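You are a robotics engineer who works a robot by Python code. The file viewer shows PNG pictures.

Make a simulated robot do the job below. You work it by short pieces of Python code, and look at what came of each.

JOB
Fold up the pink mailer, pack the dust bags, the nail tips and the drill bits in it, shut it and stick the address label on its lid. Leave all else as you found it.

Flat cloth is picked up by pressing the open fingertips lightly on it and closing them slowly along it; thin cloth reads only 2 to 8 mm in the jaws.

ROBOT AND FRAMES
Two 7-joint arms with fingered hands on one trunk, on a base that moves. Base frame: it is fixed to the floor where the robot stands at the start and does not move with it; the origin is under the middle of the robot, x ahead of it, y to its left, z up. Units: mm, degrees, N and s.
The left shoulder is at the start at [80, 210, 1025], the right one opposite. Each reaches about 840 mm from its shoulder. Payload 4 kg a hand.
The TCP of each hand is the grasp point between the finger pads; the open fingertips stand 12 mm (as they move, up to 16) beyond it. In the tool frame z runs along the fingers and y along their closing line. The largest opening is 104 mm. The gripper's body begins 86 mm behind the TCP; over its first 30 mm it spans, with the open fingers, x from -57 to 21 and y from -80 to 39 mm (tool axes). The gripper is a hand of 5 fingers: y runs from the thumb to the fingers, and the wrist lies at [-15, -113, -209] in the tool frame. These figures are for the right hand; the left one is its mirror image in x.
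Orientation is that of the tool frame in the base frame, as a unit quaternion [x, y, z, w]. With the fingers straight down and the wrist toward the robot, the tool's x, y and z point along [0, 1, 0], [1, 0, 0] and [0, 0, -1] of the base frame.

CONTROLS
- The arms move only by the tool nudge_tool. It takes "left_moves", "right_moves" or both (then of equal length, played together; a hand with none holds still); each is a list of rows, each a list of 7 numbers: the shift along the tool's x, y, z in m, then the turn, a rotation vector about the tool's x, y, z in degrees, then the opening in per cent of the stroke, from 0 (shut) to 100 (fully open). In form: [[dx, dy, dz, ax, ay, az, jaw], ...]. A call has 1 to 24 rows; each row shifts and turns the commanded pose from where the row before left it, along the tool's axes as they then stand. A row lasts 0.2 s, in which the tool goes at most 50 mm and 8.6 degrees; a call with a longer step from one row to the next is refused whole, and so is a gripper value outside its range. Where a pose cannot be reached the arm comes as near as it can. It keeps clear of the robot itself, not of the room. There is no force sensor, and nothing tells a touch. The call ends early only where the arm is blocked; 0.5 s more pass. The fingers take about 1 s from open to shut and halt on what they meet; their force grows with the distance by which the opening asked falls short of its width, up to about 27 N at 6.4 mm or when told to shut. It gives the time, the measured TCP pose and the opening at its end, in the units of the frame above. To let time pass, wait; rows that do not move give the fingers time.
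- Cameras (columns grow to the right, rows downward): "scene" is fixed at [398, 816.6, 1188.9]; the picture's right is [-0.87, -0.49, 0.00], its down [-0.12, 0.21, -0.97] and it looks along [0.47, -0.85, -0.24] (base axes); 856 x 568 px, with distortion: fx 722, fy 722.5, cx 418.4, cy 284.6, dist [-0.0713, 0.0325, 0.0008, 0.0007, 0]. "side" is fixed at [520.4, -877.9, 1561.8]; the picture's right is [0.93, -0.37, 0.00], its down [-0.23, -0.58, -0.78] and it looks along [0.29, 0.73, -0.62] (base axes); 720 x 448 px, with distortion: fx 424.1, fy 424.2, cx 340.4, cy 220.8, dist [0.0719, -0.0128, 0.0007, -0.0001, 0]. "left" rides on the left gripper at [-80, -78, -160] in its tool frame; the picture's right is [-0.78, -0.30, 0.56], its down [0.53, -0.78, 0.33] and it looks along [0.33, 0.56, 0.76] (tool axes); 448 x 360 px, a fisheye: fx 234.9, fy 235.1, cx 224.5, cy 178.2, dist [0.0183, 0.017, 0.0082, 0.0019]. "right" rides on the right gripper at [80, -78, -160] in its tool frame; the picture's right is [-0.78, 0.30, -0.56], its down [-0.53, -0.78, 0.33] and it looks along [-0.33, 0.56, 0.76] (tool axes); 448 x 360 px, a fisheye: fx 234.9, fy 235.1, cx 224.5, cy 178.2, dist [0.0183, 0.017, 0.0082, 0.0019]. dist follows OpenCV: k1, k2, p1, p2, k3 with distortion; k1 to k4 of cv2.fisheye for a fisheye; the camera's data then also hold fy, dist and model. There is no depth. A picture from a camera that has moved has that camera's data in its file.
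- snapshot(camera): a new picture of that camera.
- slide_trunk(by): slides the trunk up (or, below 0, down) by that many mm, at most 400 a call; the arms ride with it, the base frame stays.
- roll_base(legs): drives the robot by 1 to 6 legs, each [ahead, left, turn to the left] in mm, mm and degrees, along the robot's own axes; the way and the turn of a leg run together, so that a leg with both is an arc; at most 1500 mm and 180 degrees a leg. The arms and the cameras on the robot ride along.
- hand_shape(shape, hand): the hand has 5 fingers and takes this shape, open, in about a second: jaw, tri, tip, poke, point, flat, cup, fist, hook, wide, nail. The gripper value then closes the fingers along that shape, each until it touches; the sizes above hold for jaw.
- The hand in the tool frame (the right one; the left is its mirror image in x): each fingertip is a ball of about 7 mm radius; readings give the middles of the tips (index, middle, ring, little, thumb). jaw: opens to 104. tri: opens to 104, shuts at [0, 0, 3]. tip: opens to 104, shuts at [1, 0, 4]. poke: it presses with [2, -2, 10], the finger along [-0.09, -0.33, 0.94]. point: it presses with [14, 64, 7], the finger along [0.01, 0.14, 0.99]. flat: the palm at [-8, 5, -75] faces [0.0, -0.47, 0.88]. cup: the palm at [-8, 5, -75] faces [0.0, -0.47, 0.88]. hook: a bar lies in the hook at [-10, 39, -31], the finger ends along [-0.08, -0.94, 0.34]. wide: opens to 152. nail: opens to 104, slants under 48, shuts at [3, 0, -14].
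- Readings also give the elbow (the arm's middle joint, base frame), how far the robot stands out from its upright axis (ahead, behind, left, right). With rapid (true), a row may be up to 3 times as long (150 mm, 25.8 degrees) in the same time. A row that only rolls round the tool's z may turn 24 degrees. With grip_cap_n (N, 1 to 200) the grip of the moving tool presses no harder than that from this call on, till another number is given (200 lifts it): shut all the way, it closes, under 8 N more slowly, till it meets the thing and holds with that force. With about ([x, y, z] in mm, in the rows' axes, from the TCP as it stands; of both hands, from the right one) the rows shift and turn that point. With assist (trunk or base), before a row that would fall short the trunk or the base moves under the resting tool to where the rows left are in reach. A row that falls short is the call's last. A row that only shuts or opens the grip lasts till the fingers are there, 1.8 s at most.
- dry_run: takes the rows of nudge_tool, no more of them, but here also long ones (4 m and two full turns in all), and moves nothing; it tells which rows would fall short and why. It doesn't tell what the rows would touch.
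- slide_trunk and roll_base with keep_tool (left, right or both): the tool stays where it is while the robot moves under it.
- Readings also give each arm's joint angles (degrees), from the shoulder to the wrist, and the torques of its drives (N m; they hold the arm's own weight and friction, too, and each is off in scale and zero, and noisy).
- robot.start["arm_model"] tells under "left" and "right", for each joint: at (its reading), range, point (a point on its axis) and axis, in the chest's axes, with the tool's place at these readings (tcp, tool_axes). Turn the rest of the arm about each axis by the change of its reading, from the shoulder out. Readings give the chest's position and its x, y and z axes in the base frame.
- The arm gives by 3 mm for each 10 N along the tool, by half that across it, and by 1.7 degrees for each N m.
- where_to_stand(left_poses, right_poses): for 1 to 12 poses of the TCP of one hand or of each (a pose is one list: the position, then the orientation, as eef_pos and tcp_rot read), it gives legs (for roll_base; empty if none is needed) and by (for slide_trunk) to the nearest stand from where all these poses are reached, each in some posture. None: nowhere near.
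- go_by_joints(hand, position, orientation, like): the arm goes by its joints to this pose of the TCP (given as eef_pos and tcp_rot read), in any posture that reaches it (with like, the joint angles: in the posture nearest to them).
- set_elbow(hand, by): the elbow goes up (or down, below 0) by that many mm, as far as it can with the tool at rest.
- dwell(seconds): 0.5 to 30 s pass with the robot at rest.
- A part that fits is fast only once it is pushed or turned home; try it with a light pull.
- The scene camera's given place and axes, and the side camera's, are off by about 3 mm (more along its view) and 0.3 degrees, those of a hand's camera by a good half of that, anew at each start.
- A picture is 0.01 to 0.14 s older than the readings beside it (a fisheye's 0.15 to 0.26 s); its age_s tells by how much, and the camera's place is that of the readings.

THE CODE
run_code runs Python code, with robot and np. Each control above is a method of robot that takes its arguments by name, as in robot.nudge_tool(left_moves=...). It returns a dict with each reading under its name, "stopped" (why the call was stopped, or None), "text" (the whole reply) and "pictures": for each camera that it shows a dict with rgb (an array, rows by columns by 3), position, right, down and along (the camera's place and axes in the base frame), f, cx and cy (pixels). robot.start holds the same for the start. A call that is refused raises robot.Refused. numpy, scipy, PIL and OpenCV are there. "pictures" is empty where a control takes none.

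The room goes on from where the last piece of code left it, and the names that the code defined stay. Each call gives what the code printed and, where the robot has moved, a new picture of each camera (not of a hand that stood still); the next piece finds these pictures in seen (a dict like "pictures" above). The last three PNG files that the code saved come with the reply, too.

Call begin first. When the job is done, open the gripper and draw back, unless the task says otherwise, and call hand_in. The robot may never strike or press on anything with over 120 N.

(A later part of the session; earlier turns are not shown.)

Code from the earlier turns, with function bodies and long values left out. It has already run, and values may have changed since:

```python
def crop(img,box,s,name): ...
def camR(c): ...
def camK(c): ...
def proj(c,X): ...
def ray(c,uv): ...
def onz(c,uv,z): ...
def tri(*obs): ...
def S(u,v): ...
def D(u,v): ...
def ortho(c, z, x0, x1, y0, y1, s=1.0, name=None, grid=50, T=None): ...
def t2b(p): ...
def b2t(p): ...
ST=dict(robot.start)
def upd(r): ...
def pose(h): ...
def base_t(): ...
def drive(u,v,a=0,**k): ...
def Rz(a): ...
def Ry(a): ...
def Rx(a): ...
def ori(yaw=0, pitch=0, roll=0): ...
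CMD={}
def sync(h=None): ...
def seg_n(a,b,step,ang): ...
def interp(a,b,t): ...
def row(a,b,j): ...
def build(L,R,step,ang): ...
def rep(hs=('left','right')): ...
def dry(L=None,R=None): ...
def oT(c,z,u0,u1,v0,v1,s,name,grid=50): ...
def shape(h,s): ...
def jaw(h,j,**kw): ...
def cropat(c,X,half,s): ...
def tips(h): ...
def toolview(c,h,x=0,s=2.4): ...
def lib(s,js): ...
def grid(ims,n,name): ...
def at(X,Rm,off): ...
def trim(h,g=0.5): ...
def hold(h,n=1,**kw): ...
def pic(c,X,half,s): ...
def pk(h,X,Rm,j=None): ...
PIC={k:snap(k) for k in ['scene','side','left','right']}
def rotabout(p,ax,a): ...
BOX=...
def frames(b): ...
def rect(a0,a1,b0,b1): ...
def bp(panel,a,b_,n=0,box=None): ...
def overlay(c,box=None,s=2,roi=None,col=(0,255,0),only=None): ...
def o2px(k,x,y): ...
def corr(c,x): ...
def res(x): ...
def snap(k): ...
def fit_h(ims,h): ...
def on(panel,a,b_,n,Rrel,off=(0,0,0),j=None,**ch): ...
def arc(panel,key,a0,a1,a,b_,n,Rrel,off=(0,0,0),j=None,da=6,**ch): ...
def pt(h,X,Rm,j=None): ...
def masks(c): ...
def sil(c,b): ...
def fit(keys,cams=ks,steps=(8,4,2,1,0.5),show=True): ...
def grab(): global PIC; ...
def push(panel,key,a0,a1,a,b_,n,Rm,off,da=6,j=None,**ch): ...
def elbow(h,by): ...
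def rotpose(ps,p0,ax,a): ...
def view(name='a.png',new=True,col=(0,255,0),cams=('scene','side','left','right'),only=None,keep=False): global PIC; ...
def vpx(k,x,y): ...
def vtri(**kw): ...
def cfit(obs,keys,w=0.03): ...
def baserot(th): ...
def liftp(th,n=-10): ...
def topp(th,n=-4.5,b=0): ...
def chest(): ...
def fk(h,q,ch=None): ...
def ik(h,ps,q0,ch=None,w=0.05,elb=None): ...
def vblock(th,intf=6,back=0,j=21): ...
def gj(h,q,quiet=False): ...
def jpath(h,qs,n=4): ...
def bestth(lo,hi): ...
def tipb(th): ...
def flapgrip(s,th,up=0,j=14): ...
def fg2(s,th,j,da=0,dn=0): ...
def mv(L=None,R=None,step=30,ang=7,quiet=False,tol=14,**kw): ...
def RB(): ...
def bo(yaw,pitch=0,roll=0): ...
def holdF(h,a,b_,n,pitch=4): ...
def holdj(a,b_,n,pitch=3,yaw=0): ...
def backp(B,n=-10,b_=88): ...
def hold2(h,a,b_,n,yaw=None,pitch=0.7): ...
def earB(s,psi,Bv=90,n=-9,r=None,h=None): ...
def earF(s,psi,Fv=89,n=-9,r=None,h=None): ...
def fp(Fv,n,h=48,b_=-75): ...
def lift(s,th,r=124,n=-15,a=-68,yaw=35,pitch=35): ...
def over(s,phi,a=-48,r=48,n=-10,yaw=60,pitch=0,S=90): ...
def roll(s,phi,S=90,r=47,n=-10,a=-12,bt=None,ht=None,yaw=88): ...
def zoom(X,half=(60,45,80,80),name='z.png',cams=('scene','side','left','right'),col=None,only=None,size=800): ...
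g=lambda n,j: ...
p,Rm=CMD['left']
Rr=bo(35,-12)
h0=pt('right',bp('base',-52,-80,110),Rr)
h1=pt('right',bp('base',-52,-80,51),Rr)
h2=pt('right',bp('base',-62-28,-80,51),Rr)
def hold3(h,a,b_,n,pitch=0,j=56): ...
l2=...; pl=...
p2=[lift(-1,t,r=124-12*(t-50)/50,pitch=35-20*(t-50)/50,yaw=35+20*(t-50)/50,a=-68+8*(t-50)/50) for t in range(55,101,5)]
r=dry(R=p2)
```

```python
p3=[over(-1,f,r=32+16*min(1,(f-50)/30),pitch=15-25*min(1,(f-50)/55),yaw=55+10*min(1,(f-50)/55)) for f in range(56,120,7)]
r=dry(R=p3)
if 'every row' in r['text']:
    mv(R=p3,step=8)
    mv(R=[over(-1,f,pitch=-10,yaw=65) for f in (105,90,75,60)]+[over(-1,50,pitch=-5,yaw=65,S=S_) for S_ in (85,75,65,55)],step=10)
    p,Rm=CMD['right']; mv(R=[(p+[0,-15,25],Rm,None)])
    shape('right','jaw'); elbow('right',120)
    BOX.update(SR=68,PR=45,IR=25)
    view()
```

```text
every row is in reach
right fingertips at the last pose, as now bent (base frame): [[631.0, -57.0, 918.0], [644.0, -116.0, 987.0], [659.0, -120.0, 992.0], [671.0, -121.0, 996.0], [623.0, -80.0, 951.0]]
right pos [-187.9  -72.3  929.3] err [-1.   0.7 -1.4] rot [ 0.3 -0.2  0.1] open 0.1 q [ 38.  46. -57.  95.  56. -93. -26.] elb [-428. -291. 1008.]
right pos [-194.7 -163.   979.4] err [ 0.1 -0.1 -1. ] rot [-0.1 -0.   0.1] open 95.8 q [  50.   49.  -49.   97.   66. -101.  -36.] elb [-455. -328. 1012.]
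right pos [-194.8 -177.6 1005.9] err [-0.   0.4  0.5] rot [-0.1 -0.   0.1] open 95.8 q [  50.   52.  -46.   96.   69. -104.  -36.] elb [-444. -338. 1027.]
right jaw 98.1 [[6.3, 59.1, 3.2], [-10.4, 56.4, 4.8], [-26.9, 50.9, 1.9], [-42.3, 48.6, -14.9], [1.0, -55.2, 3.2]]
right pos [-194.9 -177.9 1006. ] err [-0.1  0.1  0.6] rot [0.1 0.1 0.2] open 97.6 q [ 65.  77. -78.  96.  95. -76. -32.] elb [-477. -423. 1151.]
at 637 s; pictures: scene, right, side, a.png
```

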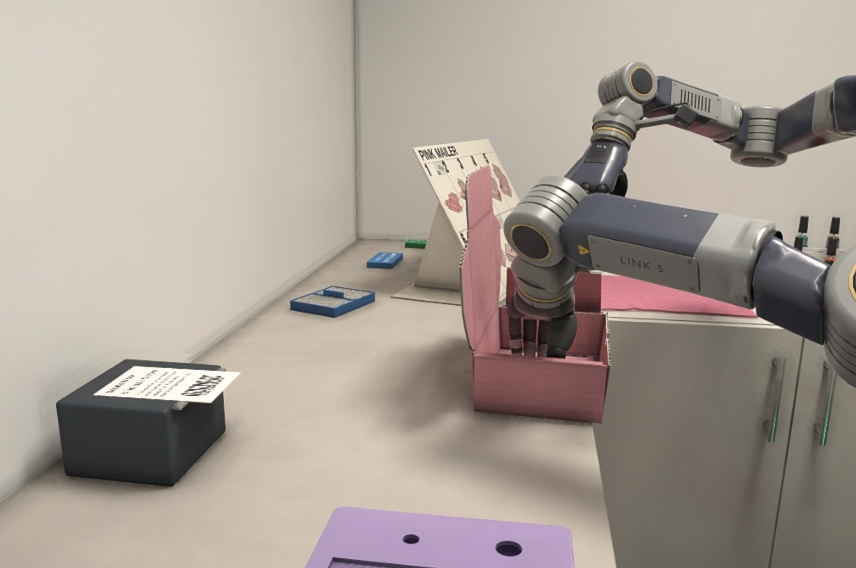

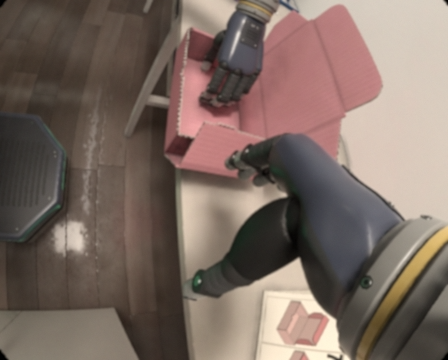

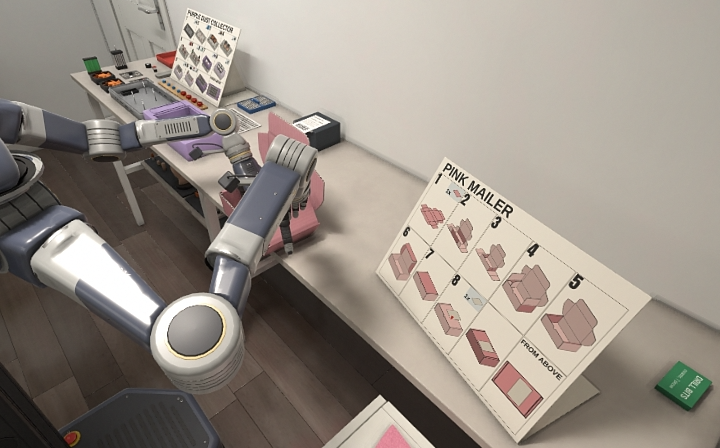

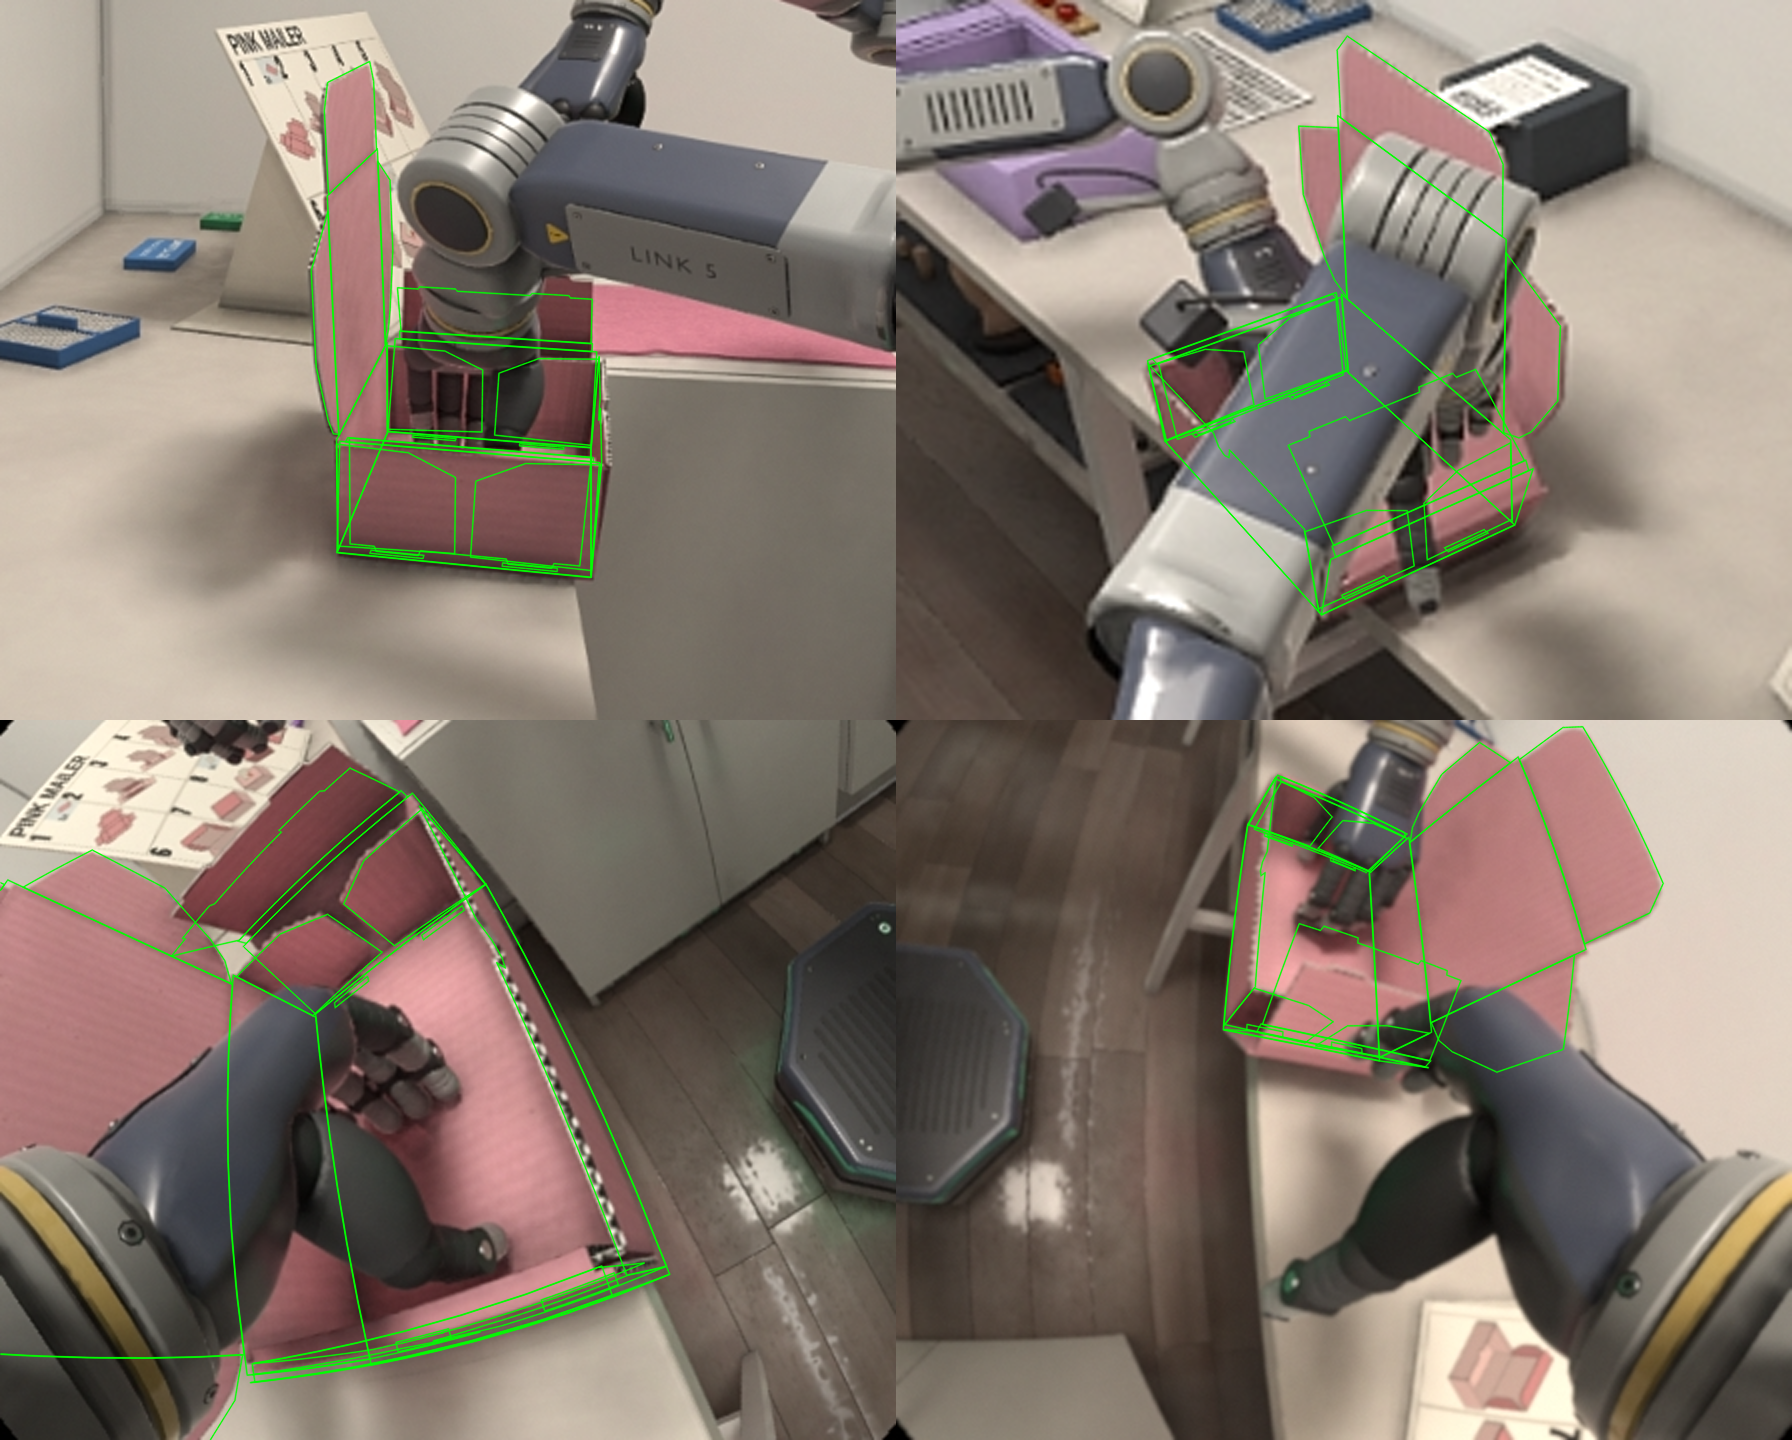

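```python
sync('right')
r0=roll(-1,60,S=52,n=-28,bt=212); r1=roll(-1,66,S=57,n=-14,bt=190)
pa=[roll(-1,70,S=68,bt=172),roll(-1,72,S=78,bt=155),roll(-1,76,S=88,bt=135),roll(-1,84,bt=125)]+[roll(-1,f) for f in range(90,141,6)]
pb=[roll(-1,f,r=44,bt=119.5) for f in range(144,166,5)]
r=dry(R=[r0,r1]+pa+pb)
if 'every row' in r['text']:
    mv(R=[r0],step=20,grip_cap_n=25); sync('right'); mv(R=[r1],step=12); mv(R=pa[:5],step=7); BOX.update(SR=90,PR=50,IR=40); view(name='b.png')
    mv(R=pa[5:],step=6); mv(R=pb,step=4); BOX.update(SR=90,PR=90,IR=74); view(); print(tips('right'))
```

```text
every row is in reach
right fingertips at the last pose, as now bent (base frame): [[658.0, -32.0, 890.0], [675.0, -28.0, 889.0], [691.0, -25.0, 893.0], [707.0, -24.0, 912.0], [692.0, -146.0, 892.0]]
right pos [-143.3 -147.3  971.4] err [-0.2 -0.2 -0.4] rot [ 0.2 -0.1  0.1] open 43.7 q [ 54.  64. -70.  68. 112. -82. -76.] elb [-441. -381. 1086.]
right pos [-141.3 -123.3  964. ] err [-0.3 -1.1 -3.1] rot [-0.1  0.  -0. ] open 47.2 q [ 52.  63. -70.  70. 111. -80. -74.] elb [-437. -369. 1080.]
right pos [-135.4  -49.9  935.4] err [-0.5  0.7 -2.1] rot [-0.4  0.2 -0.1] open 52.6 q [ 45.  60. -74.  72. 108. -70. -70.] elb [-417. -347. 1064.]
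right pos [-135.2  -54.3  906.3] err [-0.1 -1.3  1.8] rot [-0.4 -0.   0. ] open 41.9 q [ 42.  64. -80.  72. 100. -68. -63.] elb [-394. -344. 1084.]
right pos [-135.6  -59.8  893.5] err [ 0.1  0.7 -1.1] rot [-0.4  0.1 -0.3] open 32.7 q [ 40.  66. -82.  72.  96. -68. -59.] elb [-384. -341. 1096.]
[[-139.2  -37.8  890.2]
 [-122.2  -37.4  889.9]
 [-106.3  -42.3  893.6]
 [ -91.6  -44.3  904.7]
 [-138.1  -80.   891.7]]
at 649 s; pictures: scene, right, side, b.png, a.png
```

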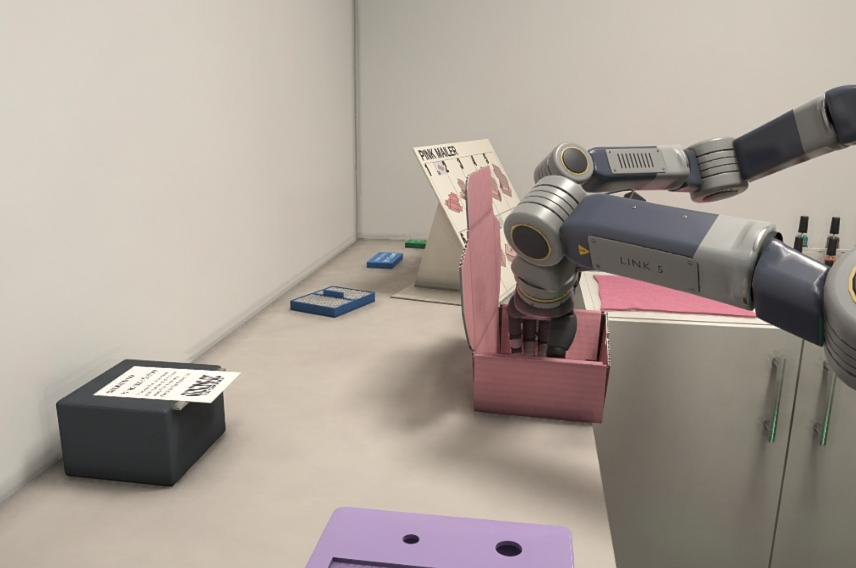

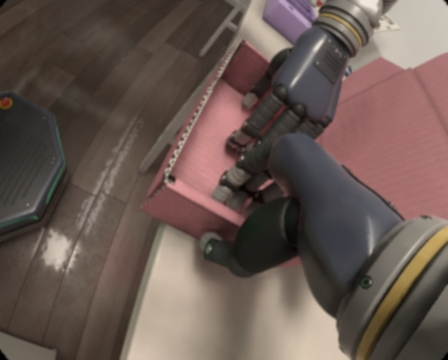

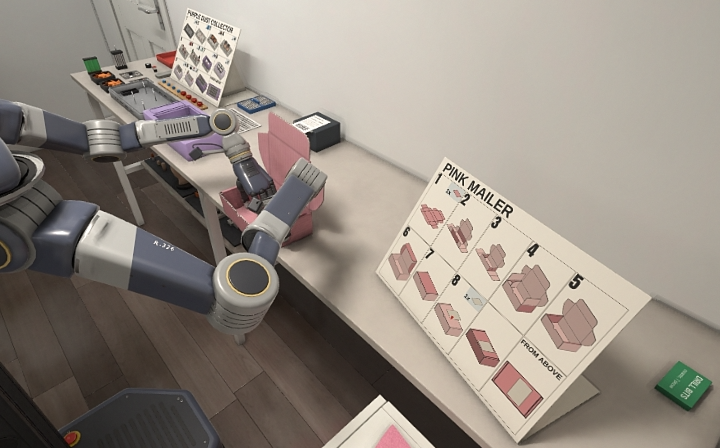

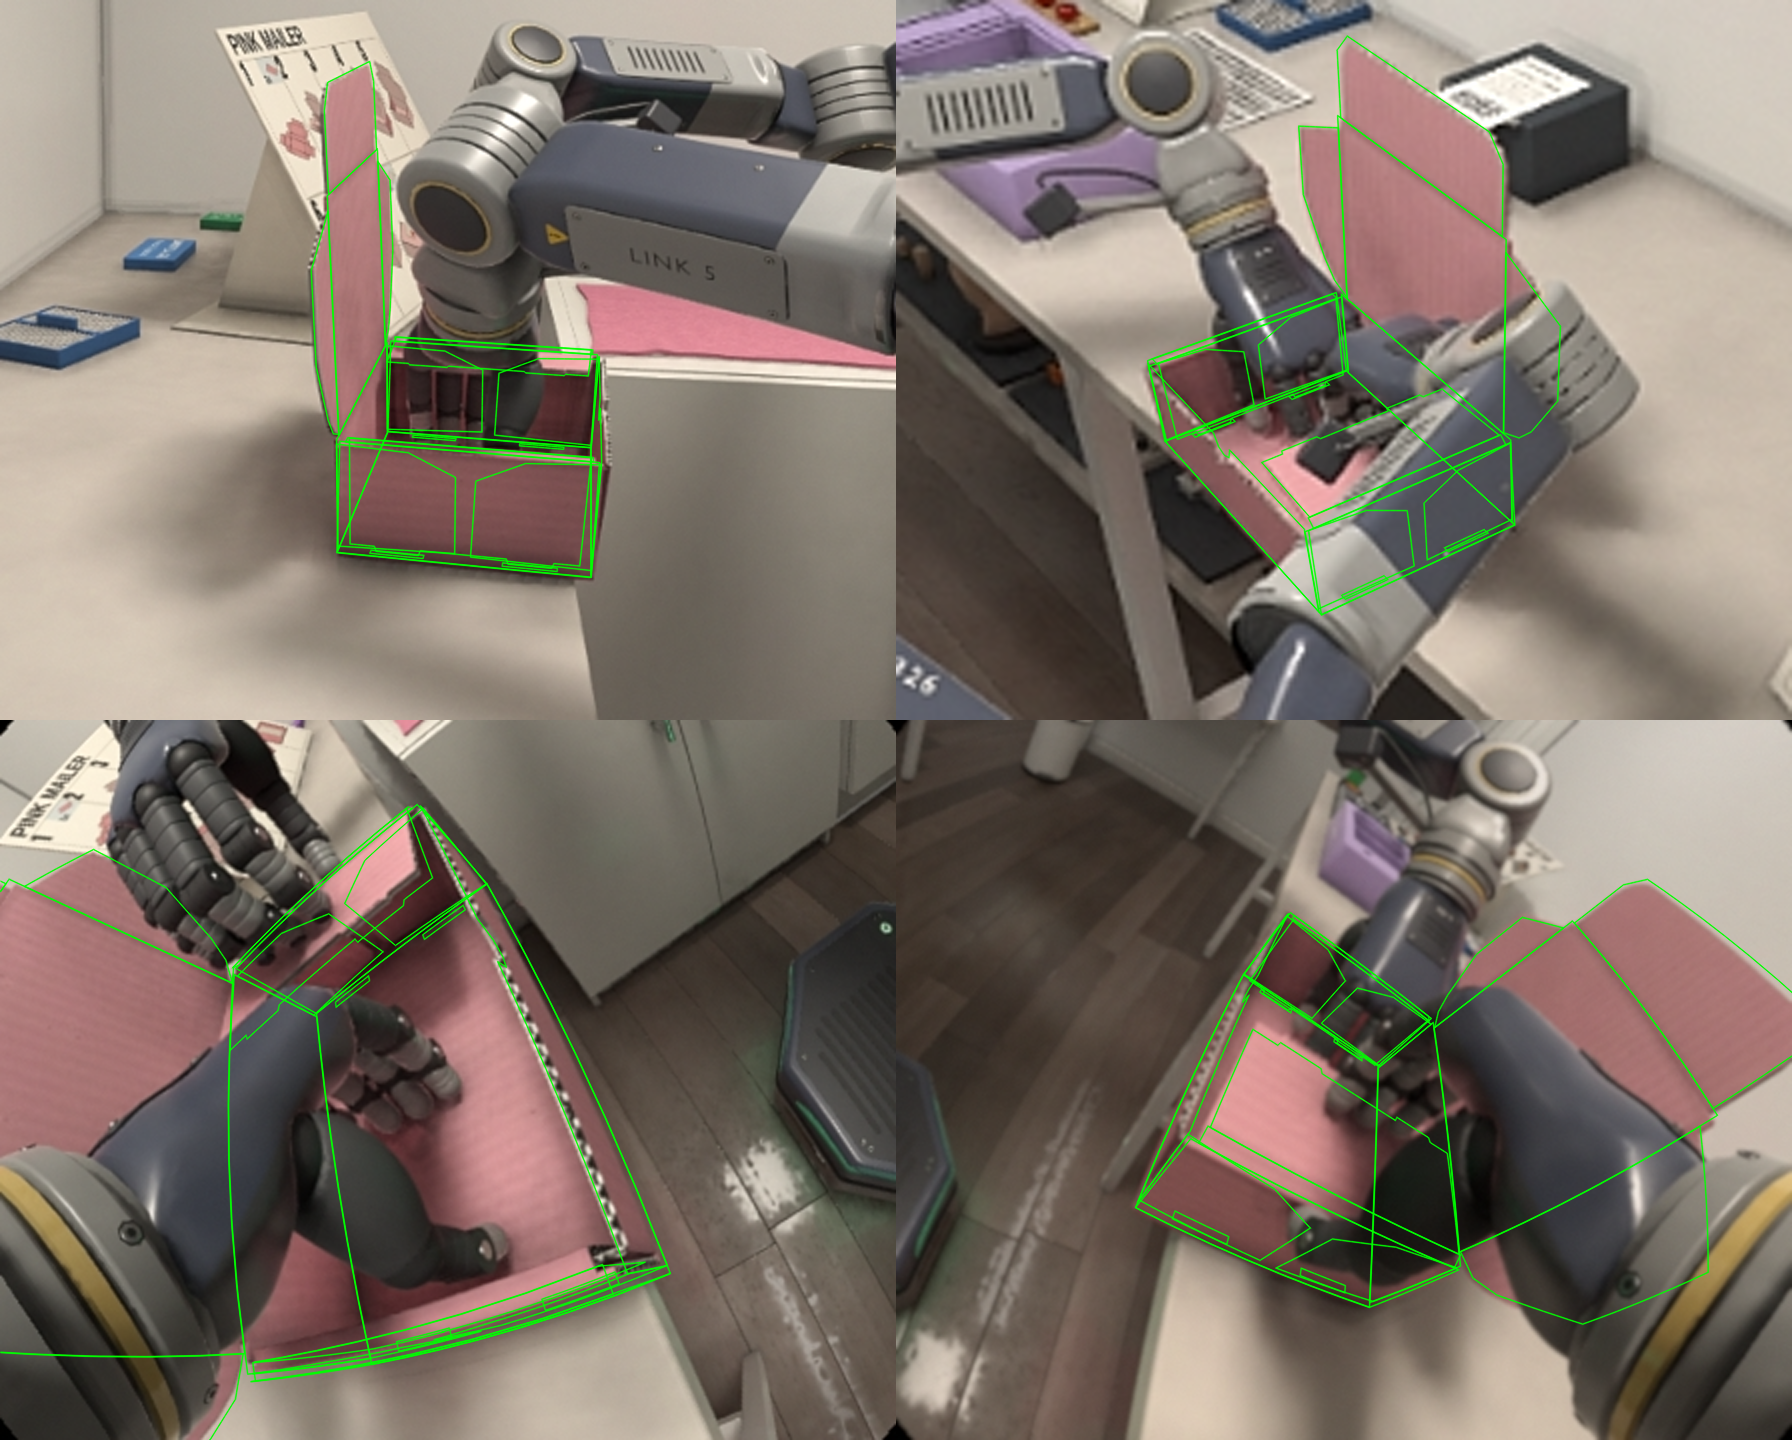

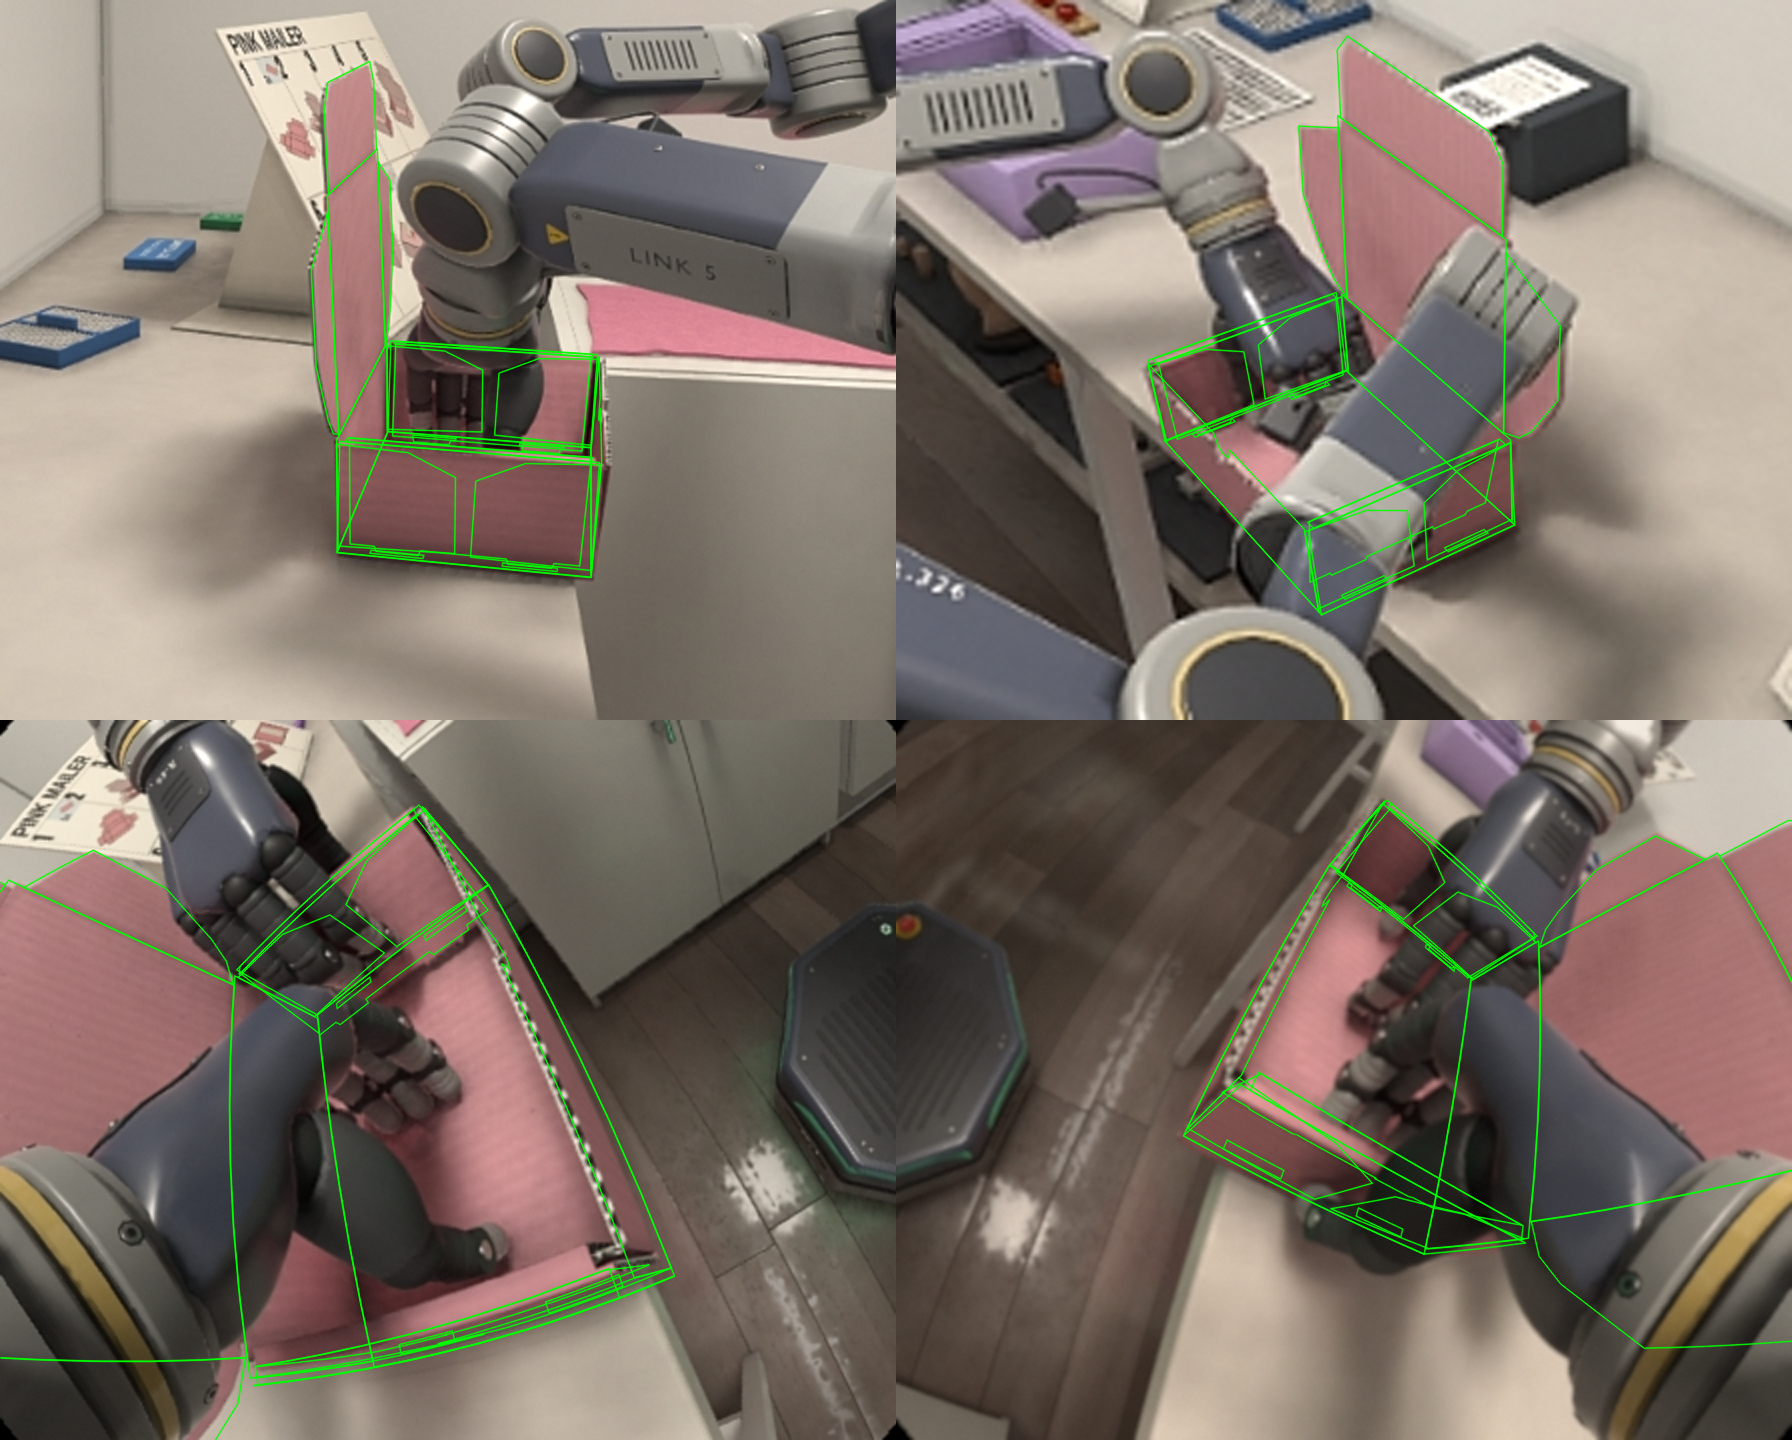

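```python
Rm=bo(88,0)
mv(R=[(at(bp('base',-12,-101,26),Rm,[0,0,4]),Rm,18),(at(bp('base',-12,-103.5,26),Rm,[0,0,4]),Rm,8)],step=2)
jaw('right',0); rep(['right']); print(tips('right')[[0,1,4]].round(1).tolist())
T=tips('right')[4]; ax=RB()@np.array([1.,0,0]); c0=CMD['right']; tot=0
for a_ in (4,8,12,16):
    if ST['right_opening']<13.5: break
    q=rotpose(c0,T,ax,a_); tot=a_
    mv(R=[(q[0],q[1],0)],ang=2); print(tips('right')[[0,1,4]].round(1).tolist())
BOX['IR']=90
X=bp('base',0,-100,25)
grab(); zoom(X,half=(80,40,57,100),name='y.png',col=(0,255,0),only=['base','IR','PR'])
```

```text
right pos [-135.9  -62.7  894.7] err [0.1 1.4 1. ] rot [-0.1  0.  -0.3] open 19.2 q [ 40.  66. -82.  72.  96. -69. -59.] elb [-391. -342. 1098.]
right pos [-136.3  -62.8  894.7] err [-0.3  1.3  1. ] rot [-0.1  0.1 -0.1] open 18.8 q [ 40.  66. -82.  72.  96. -69. -60.] elb [-391. -342. 1098.]
[[-139.5, -46.2, 891.8], [-123.7, -47.4, 892.0], [-137.7, -78.0, 893.1]]
right pos [-136.4  -65.5  893.8] err [-0.4 -1.3 -0.9] rot [-0.5  0.3 -0.1] open 18.0 q [ 42.  64. -81.  71.  98. -69. -63.] elb [-397. -345. 1093.]
[[-140.7, -49.8, 891.8], [-124.1, -51.2, 891.6], [-138.0, -78.3, 890.5]]
right pos [-135.9  -68.5  892.8] err [ 0.1 -4.1 -2.8] rot [-0.6  0.3  0.3] open 17.4 q [ 43.  62. -79.  70. 100. -69. -67.] elb [-401. -343. 1076.]
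[[-140.8, -55.0, 892.3], [-124.1, -56.3, 892.4], [-137.6, -79.5, 890.0]]
right pos [-136.4  -68.7  893.1] err [-0.4 -4.1 -3.5] rot [-0.5  0.4  0.2] open 11.8 q [ 44.  60. -78.  69. 104. -69. -71.] elb [-410. -345. 1073.]
[[-140.2, -58.7, 893.0], [-124.5, -59.6, 893.2], [-137.1, -78.1, 890.6]]
at 654 s; pictures: scene, right, side, y.png
```

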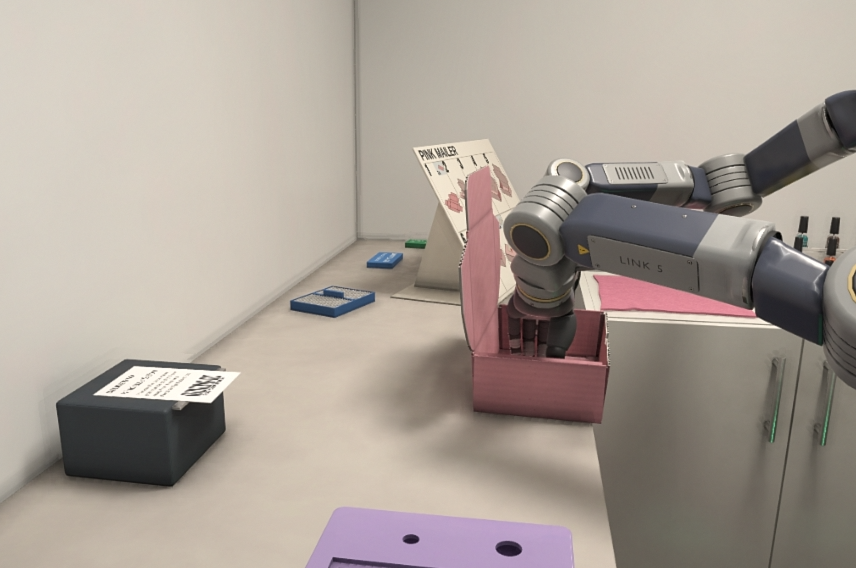

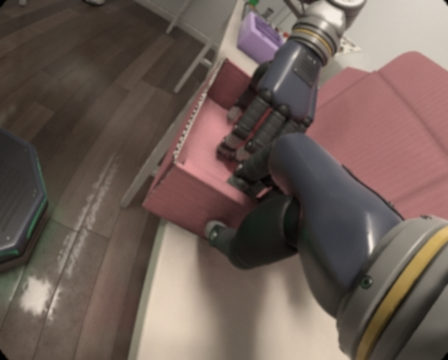

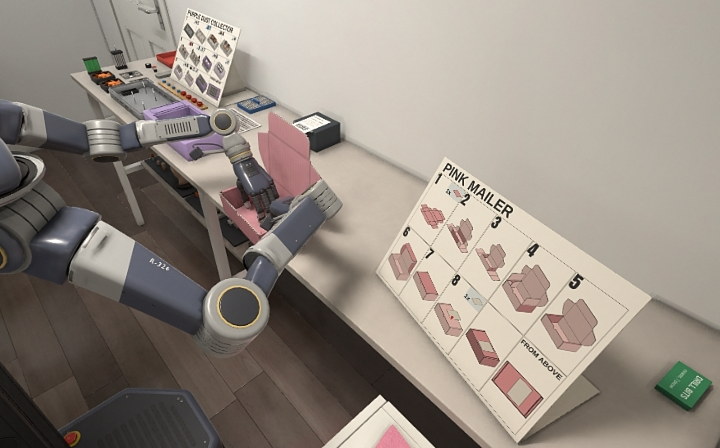

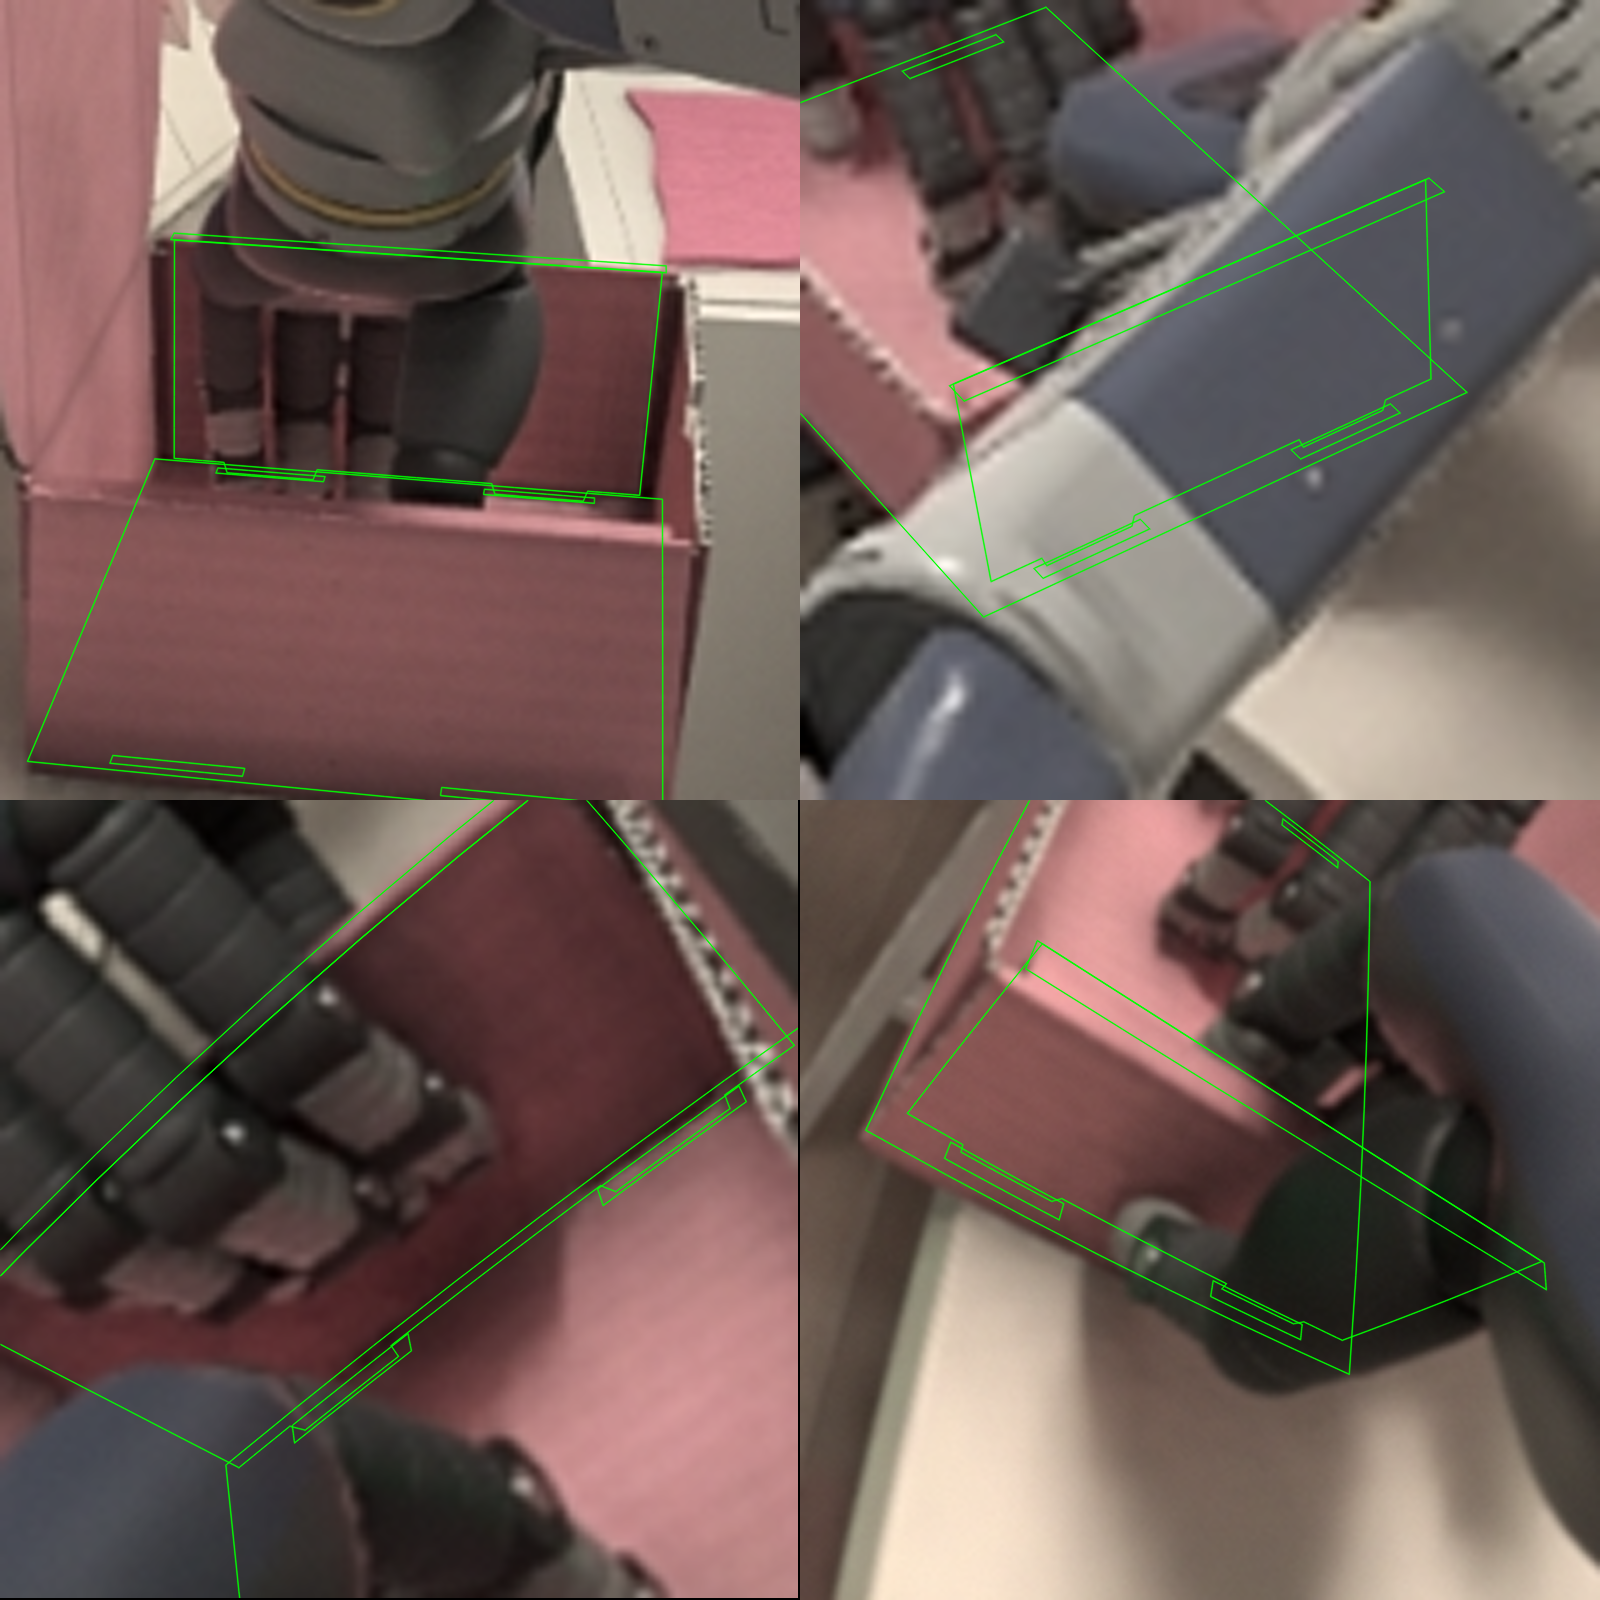

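```python
T=tips('right')[4]; c0=CMD['right']
for a_ in (6,12,16):
    q=rotpose(c0,T,ax,-a_)
    mv(R=[(q[0]-[0,0,a_/5],q[1],0)],ang=2)
p,Rm=CMD['right']
mv(R=[(p+[0,0,1.5],Rm,j) for j in (8,14,20,30,45)],step=3)
mv(R=[(p+[0,0,80],Rm,45),(p+[-40,-40,130],bo(70,5),45)],step=20)
mv(L=[hold3('left',-12,40,20)],step=10); sync('left')
mv(L=[hold3('left',-12,40,110),(bp('base',-50,130,165),bo(-70,5),56)],step=20)
view(col=None)
```

```text
right pos [-135.8  -67.2  893.1] err [ 0.2 -3.2 -0.8] rot [-0.3  0.3  0.3] open 11.4 q [ 42.  63. -80.  70. 100. -69. -66.] elb [-398. -345. 1083.]
right pos [-136.3  -65.5  893.2] err [-0.4 -1.9  2. ] rot [-0.4 -0.   0. ] open 11.3 q [ 40.  66. -82.  72.  96. -69. -60.] elb [-388. -345. 1096.]
right pos [-136.3  -65.   892.7] err [-0.4 -1.6  3.3] rot [-0.4 -0.2 -0.1] open 11.3 q [ 39.  68. -83.  72.  93. -69. -56.] elb [-379. -340. 1107.]
right pos [-135.   -62.5  889.9] err [ 1.   0.9 -1. ] rot [-0.4  0.1 -0.1] open 45.6 q [ 38.  68. -84.  72.  93. -69. -56.] elb [-379. -339. 1107.]
right pos [-174.5 -101.8 1018.4] err [ 1.4  1.6 -1. ] rot [-0.3 -0.  -0.2] open 45.4 q [ 58.  74. -76.  96.  97. -69. -32.] elb [-448. -404. 1135.]
left pos [-124.8   80.6  888.5] err [-0.8  1.7  0.8] rot [-0.  -0.  -0.2] open 57.6 q [ 19.  57. -60.  63.  79. -77. -60.] elb [-353.  362. 1050.]
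left pos [-153.6  171.  1026.6] err [ 0.8 -0.7 -2.1] rot [ 0.3  0.  -0.2] open 57.6 q [ 38.  61. -53.  88.  82. -88. -38.] elb [-388.  438. 1068.]
at 665 s; pictures: scene, right, left, side, a.png
```

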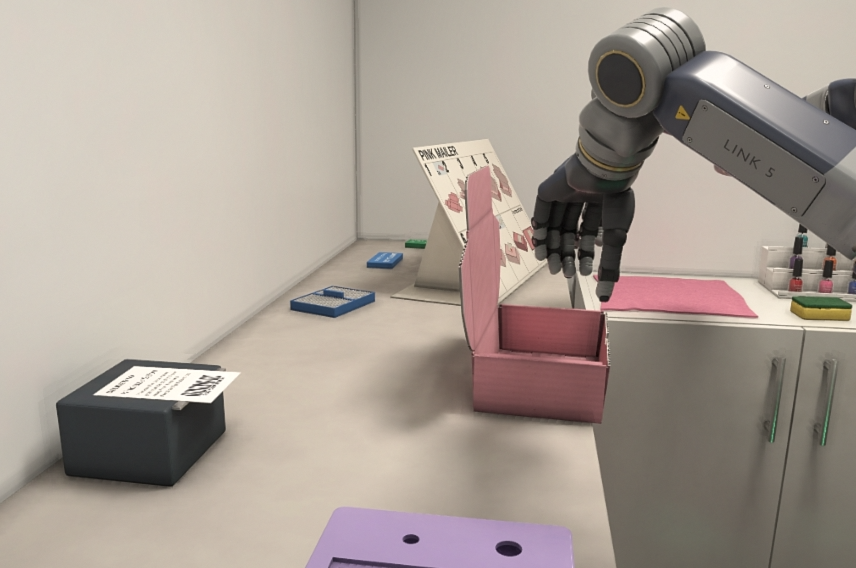

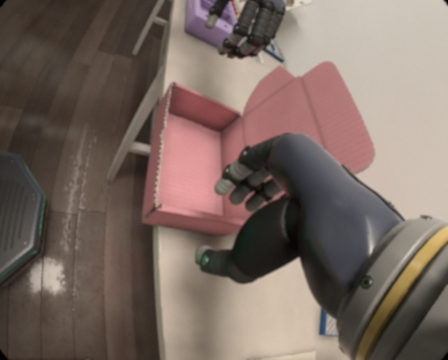

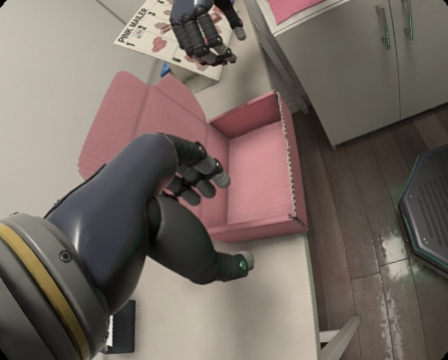

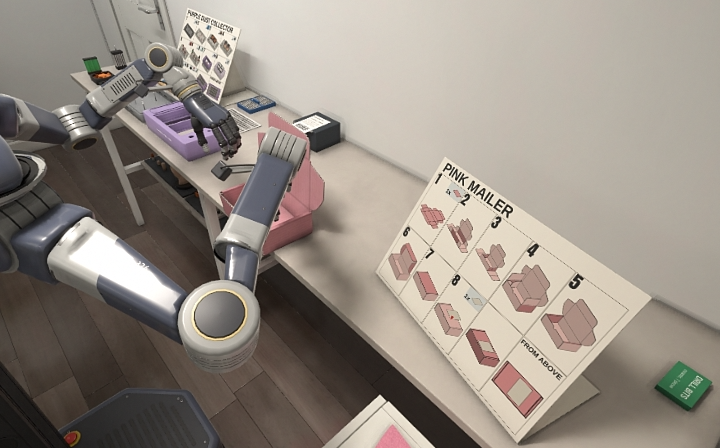

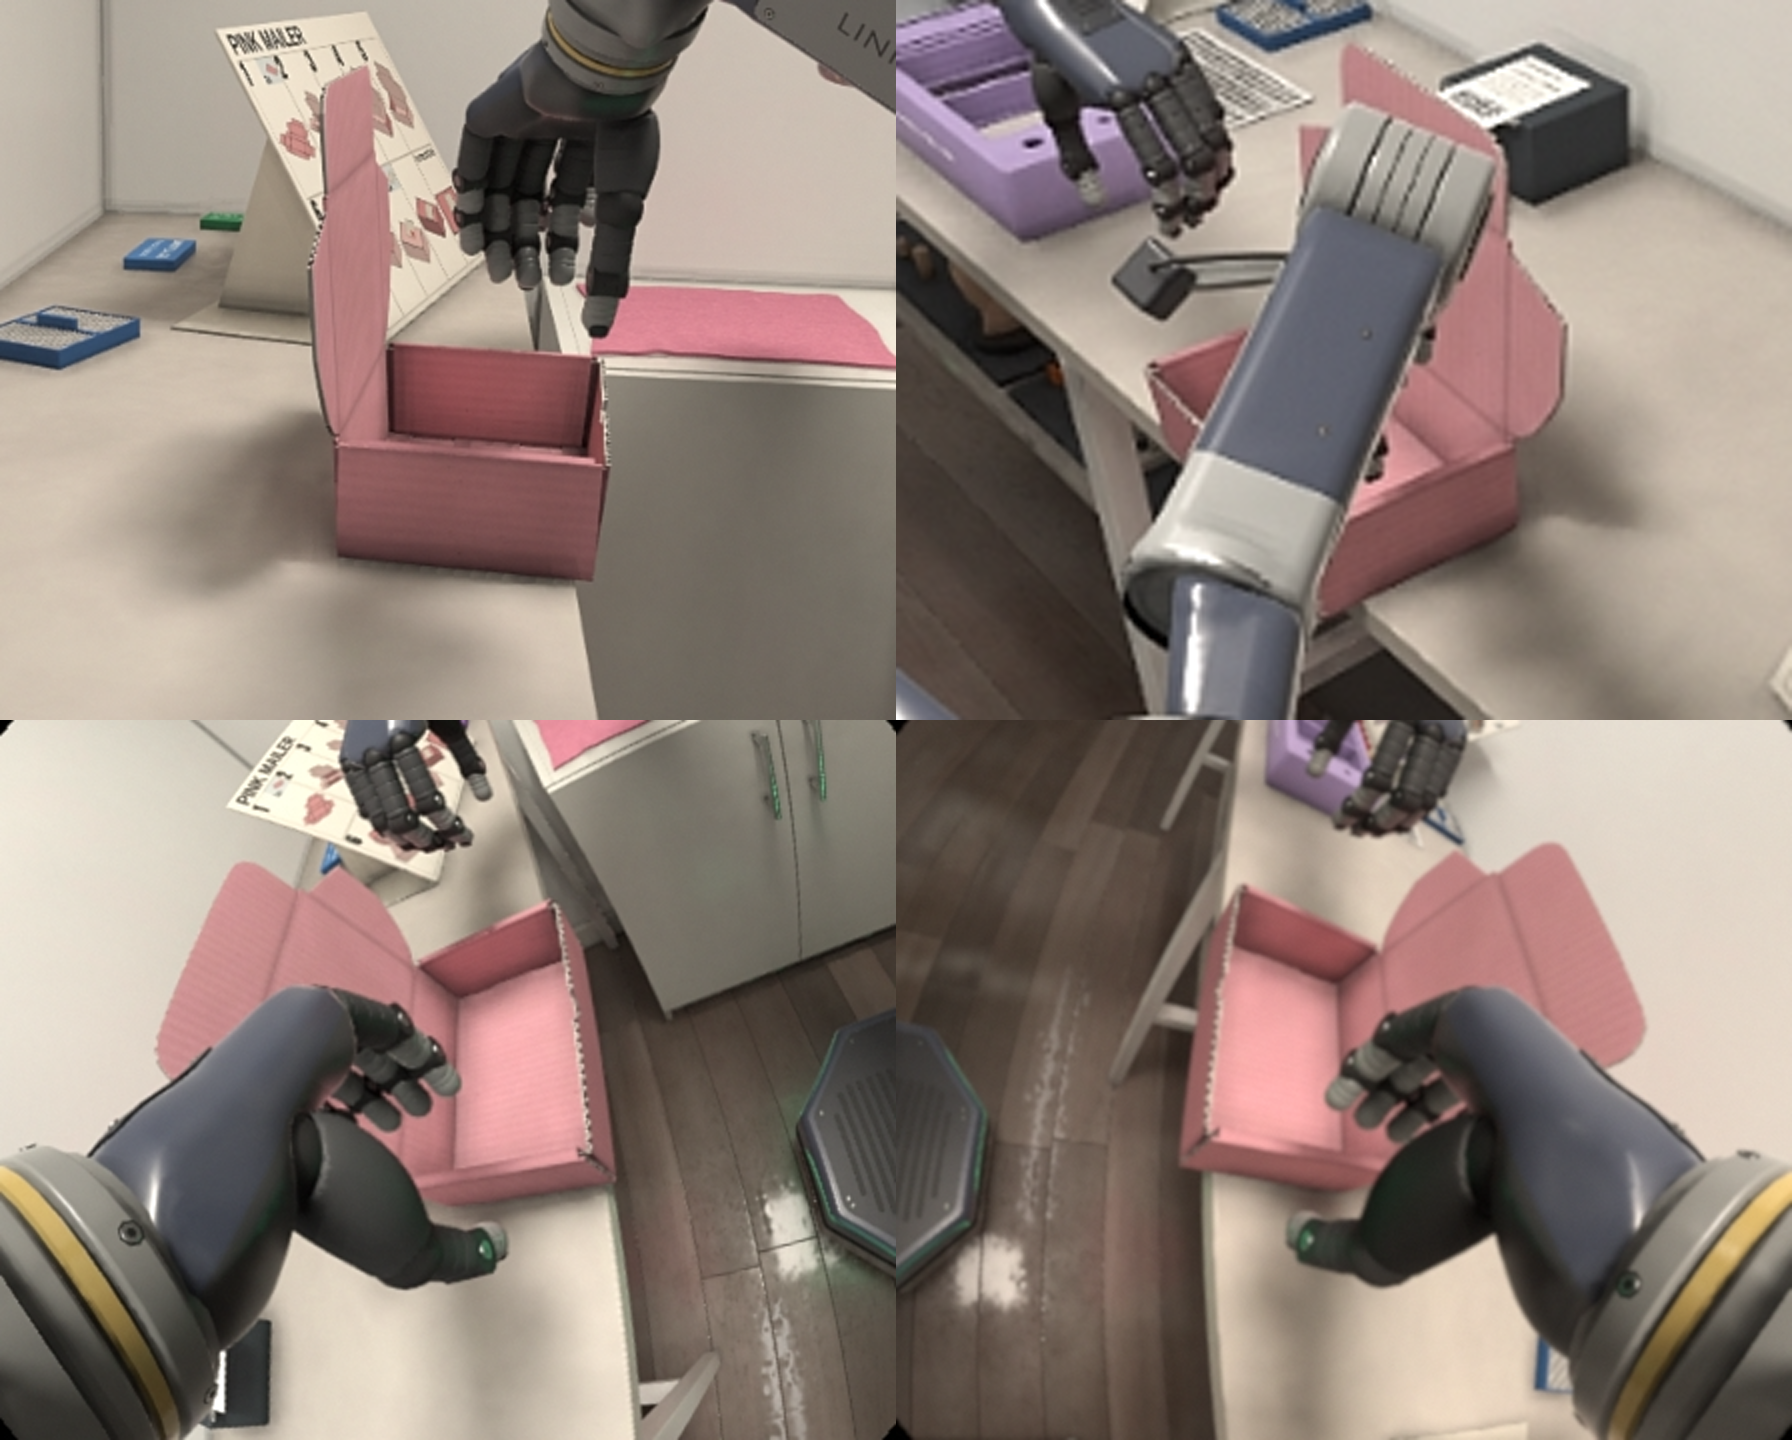

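```python
fit(['u','v','yaw','B','LID'],steps=(2,1))
ims=[cropat(PIC['scene'],bp('base',0,-100,30),70,6.4),cropat(PIC['left'],bp('base',0,-100,30),56,8),cropat(PIC['right'],bp('base',0,100,30),56,8),cropat(PIC['left'],bp('base',0,100,60),56,8)]
grid(ims,2,'z.png')
```

```text
{'u': -114.8, 'v': 38.0, 'yaw': -4.8, 'B': 88.0, 'LID': -2.0}
at 665 s; pictures: z.png
```

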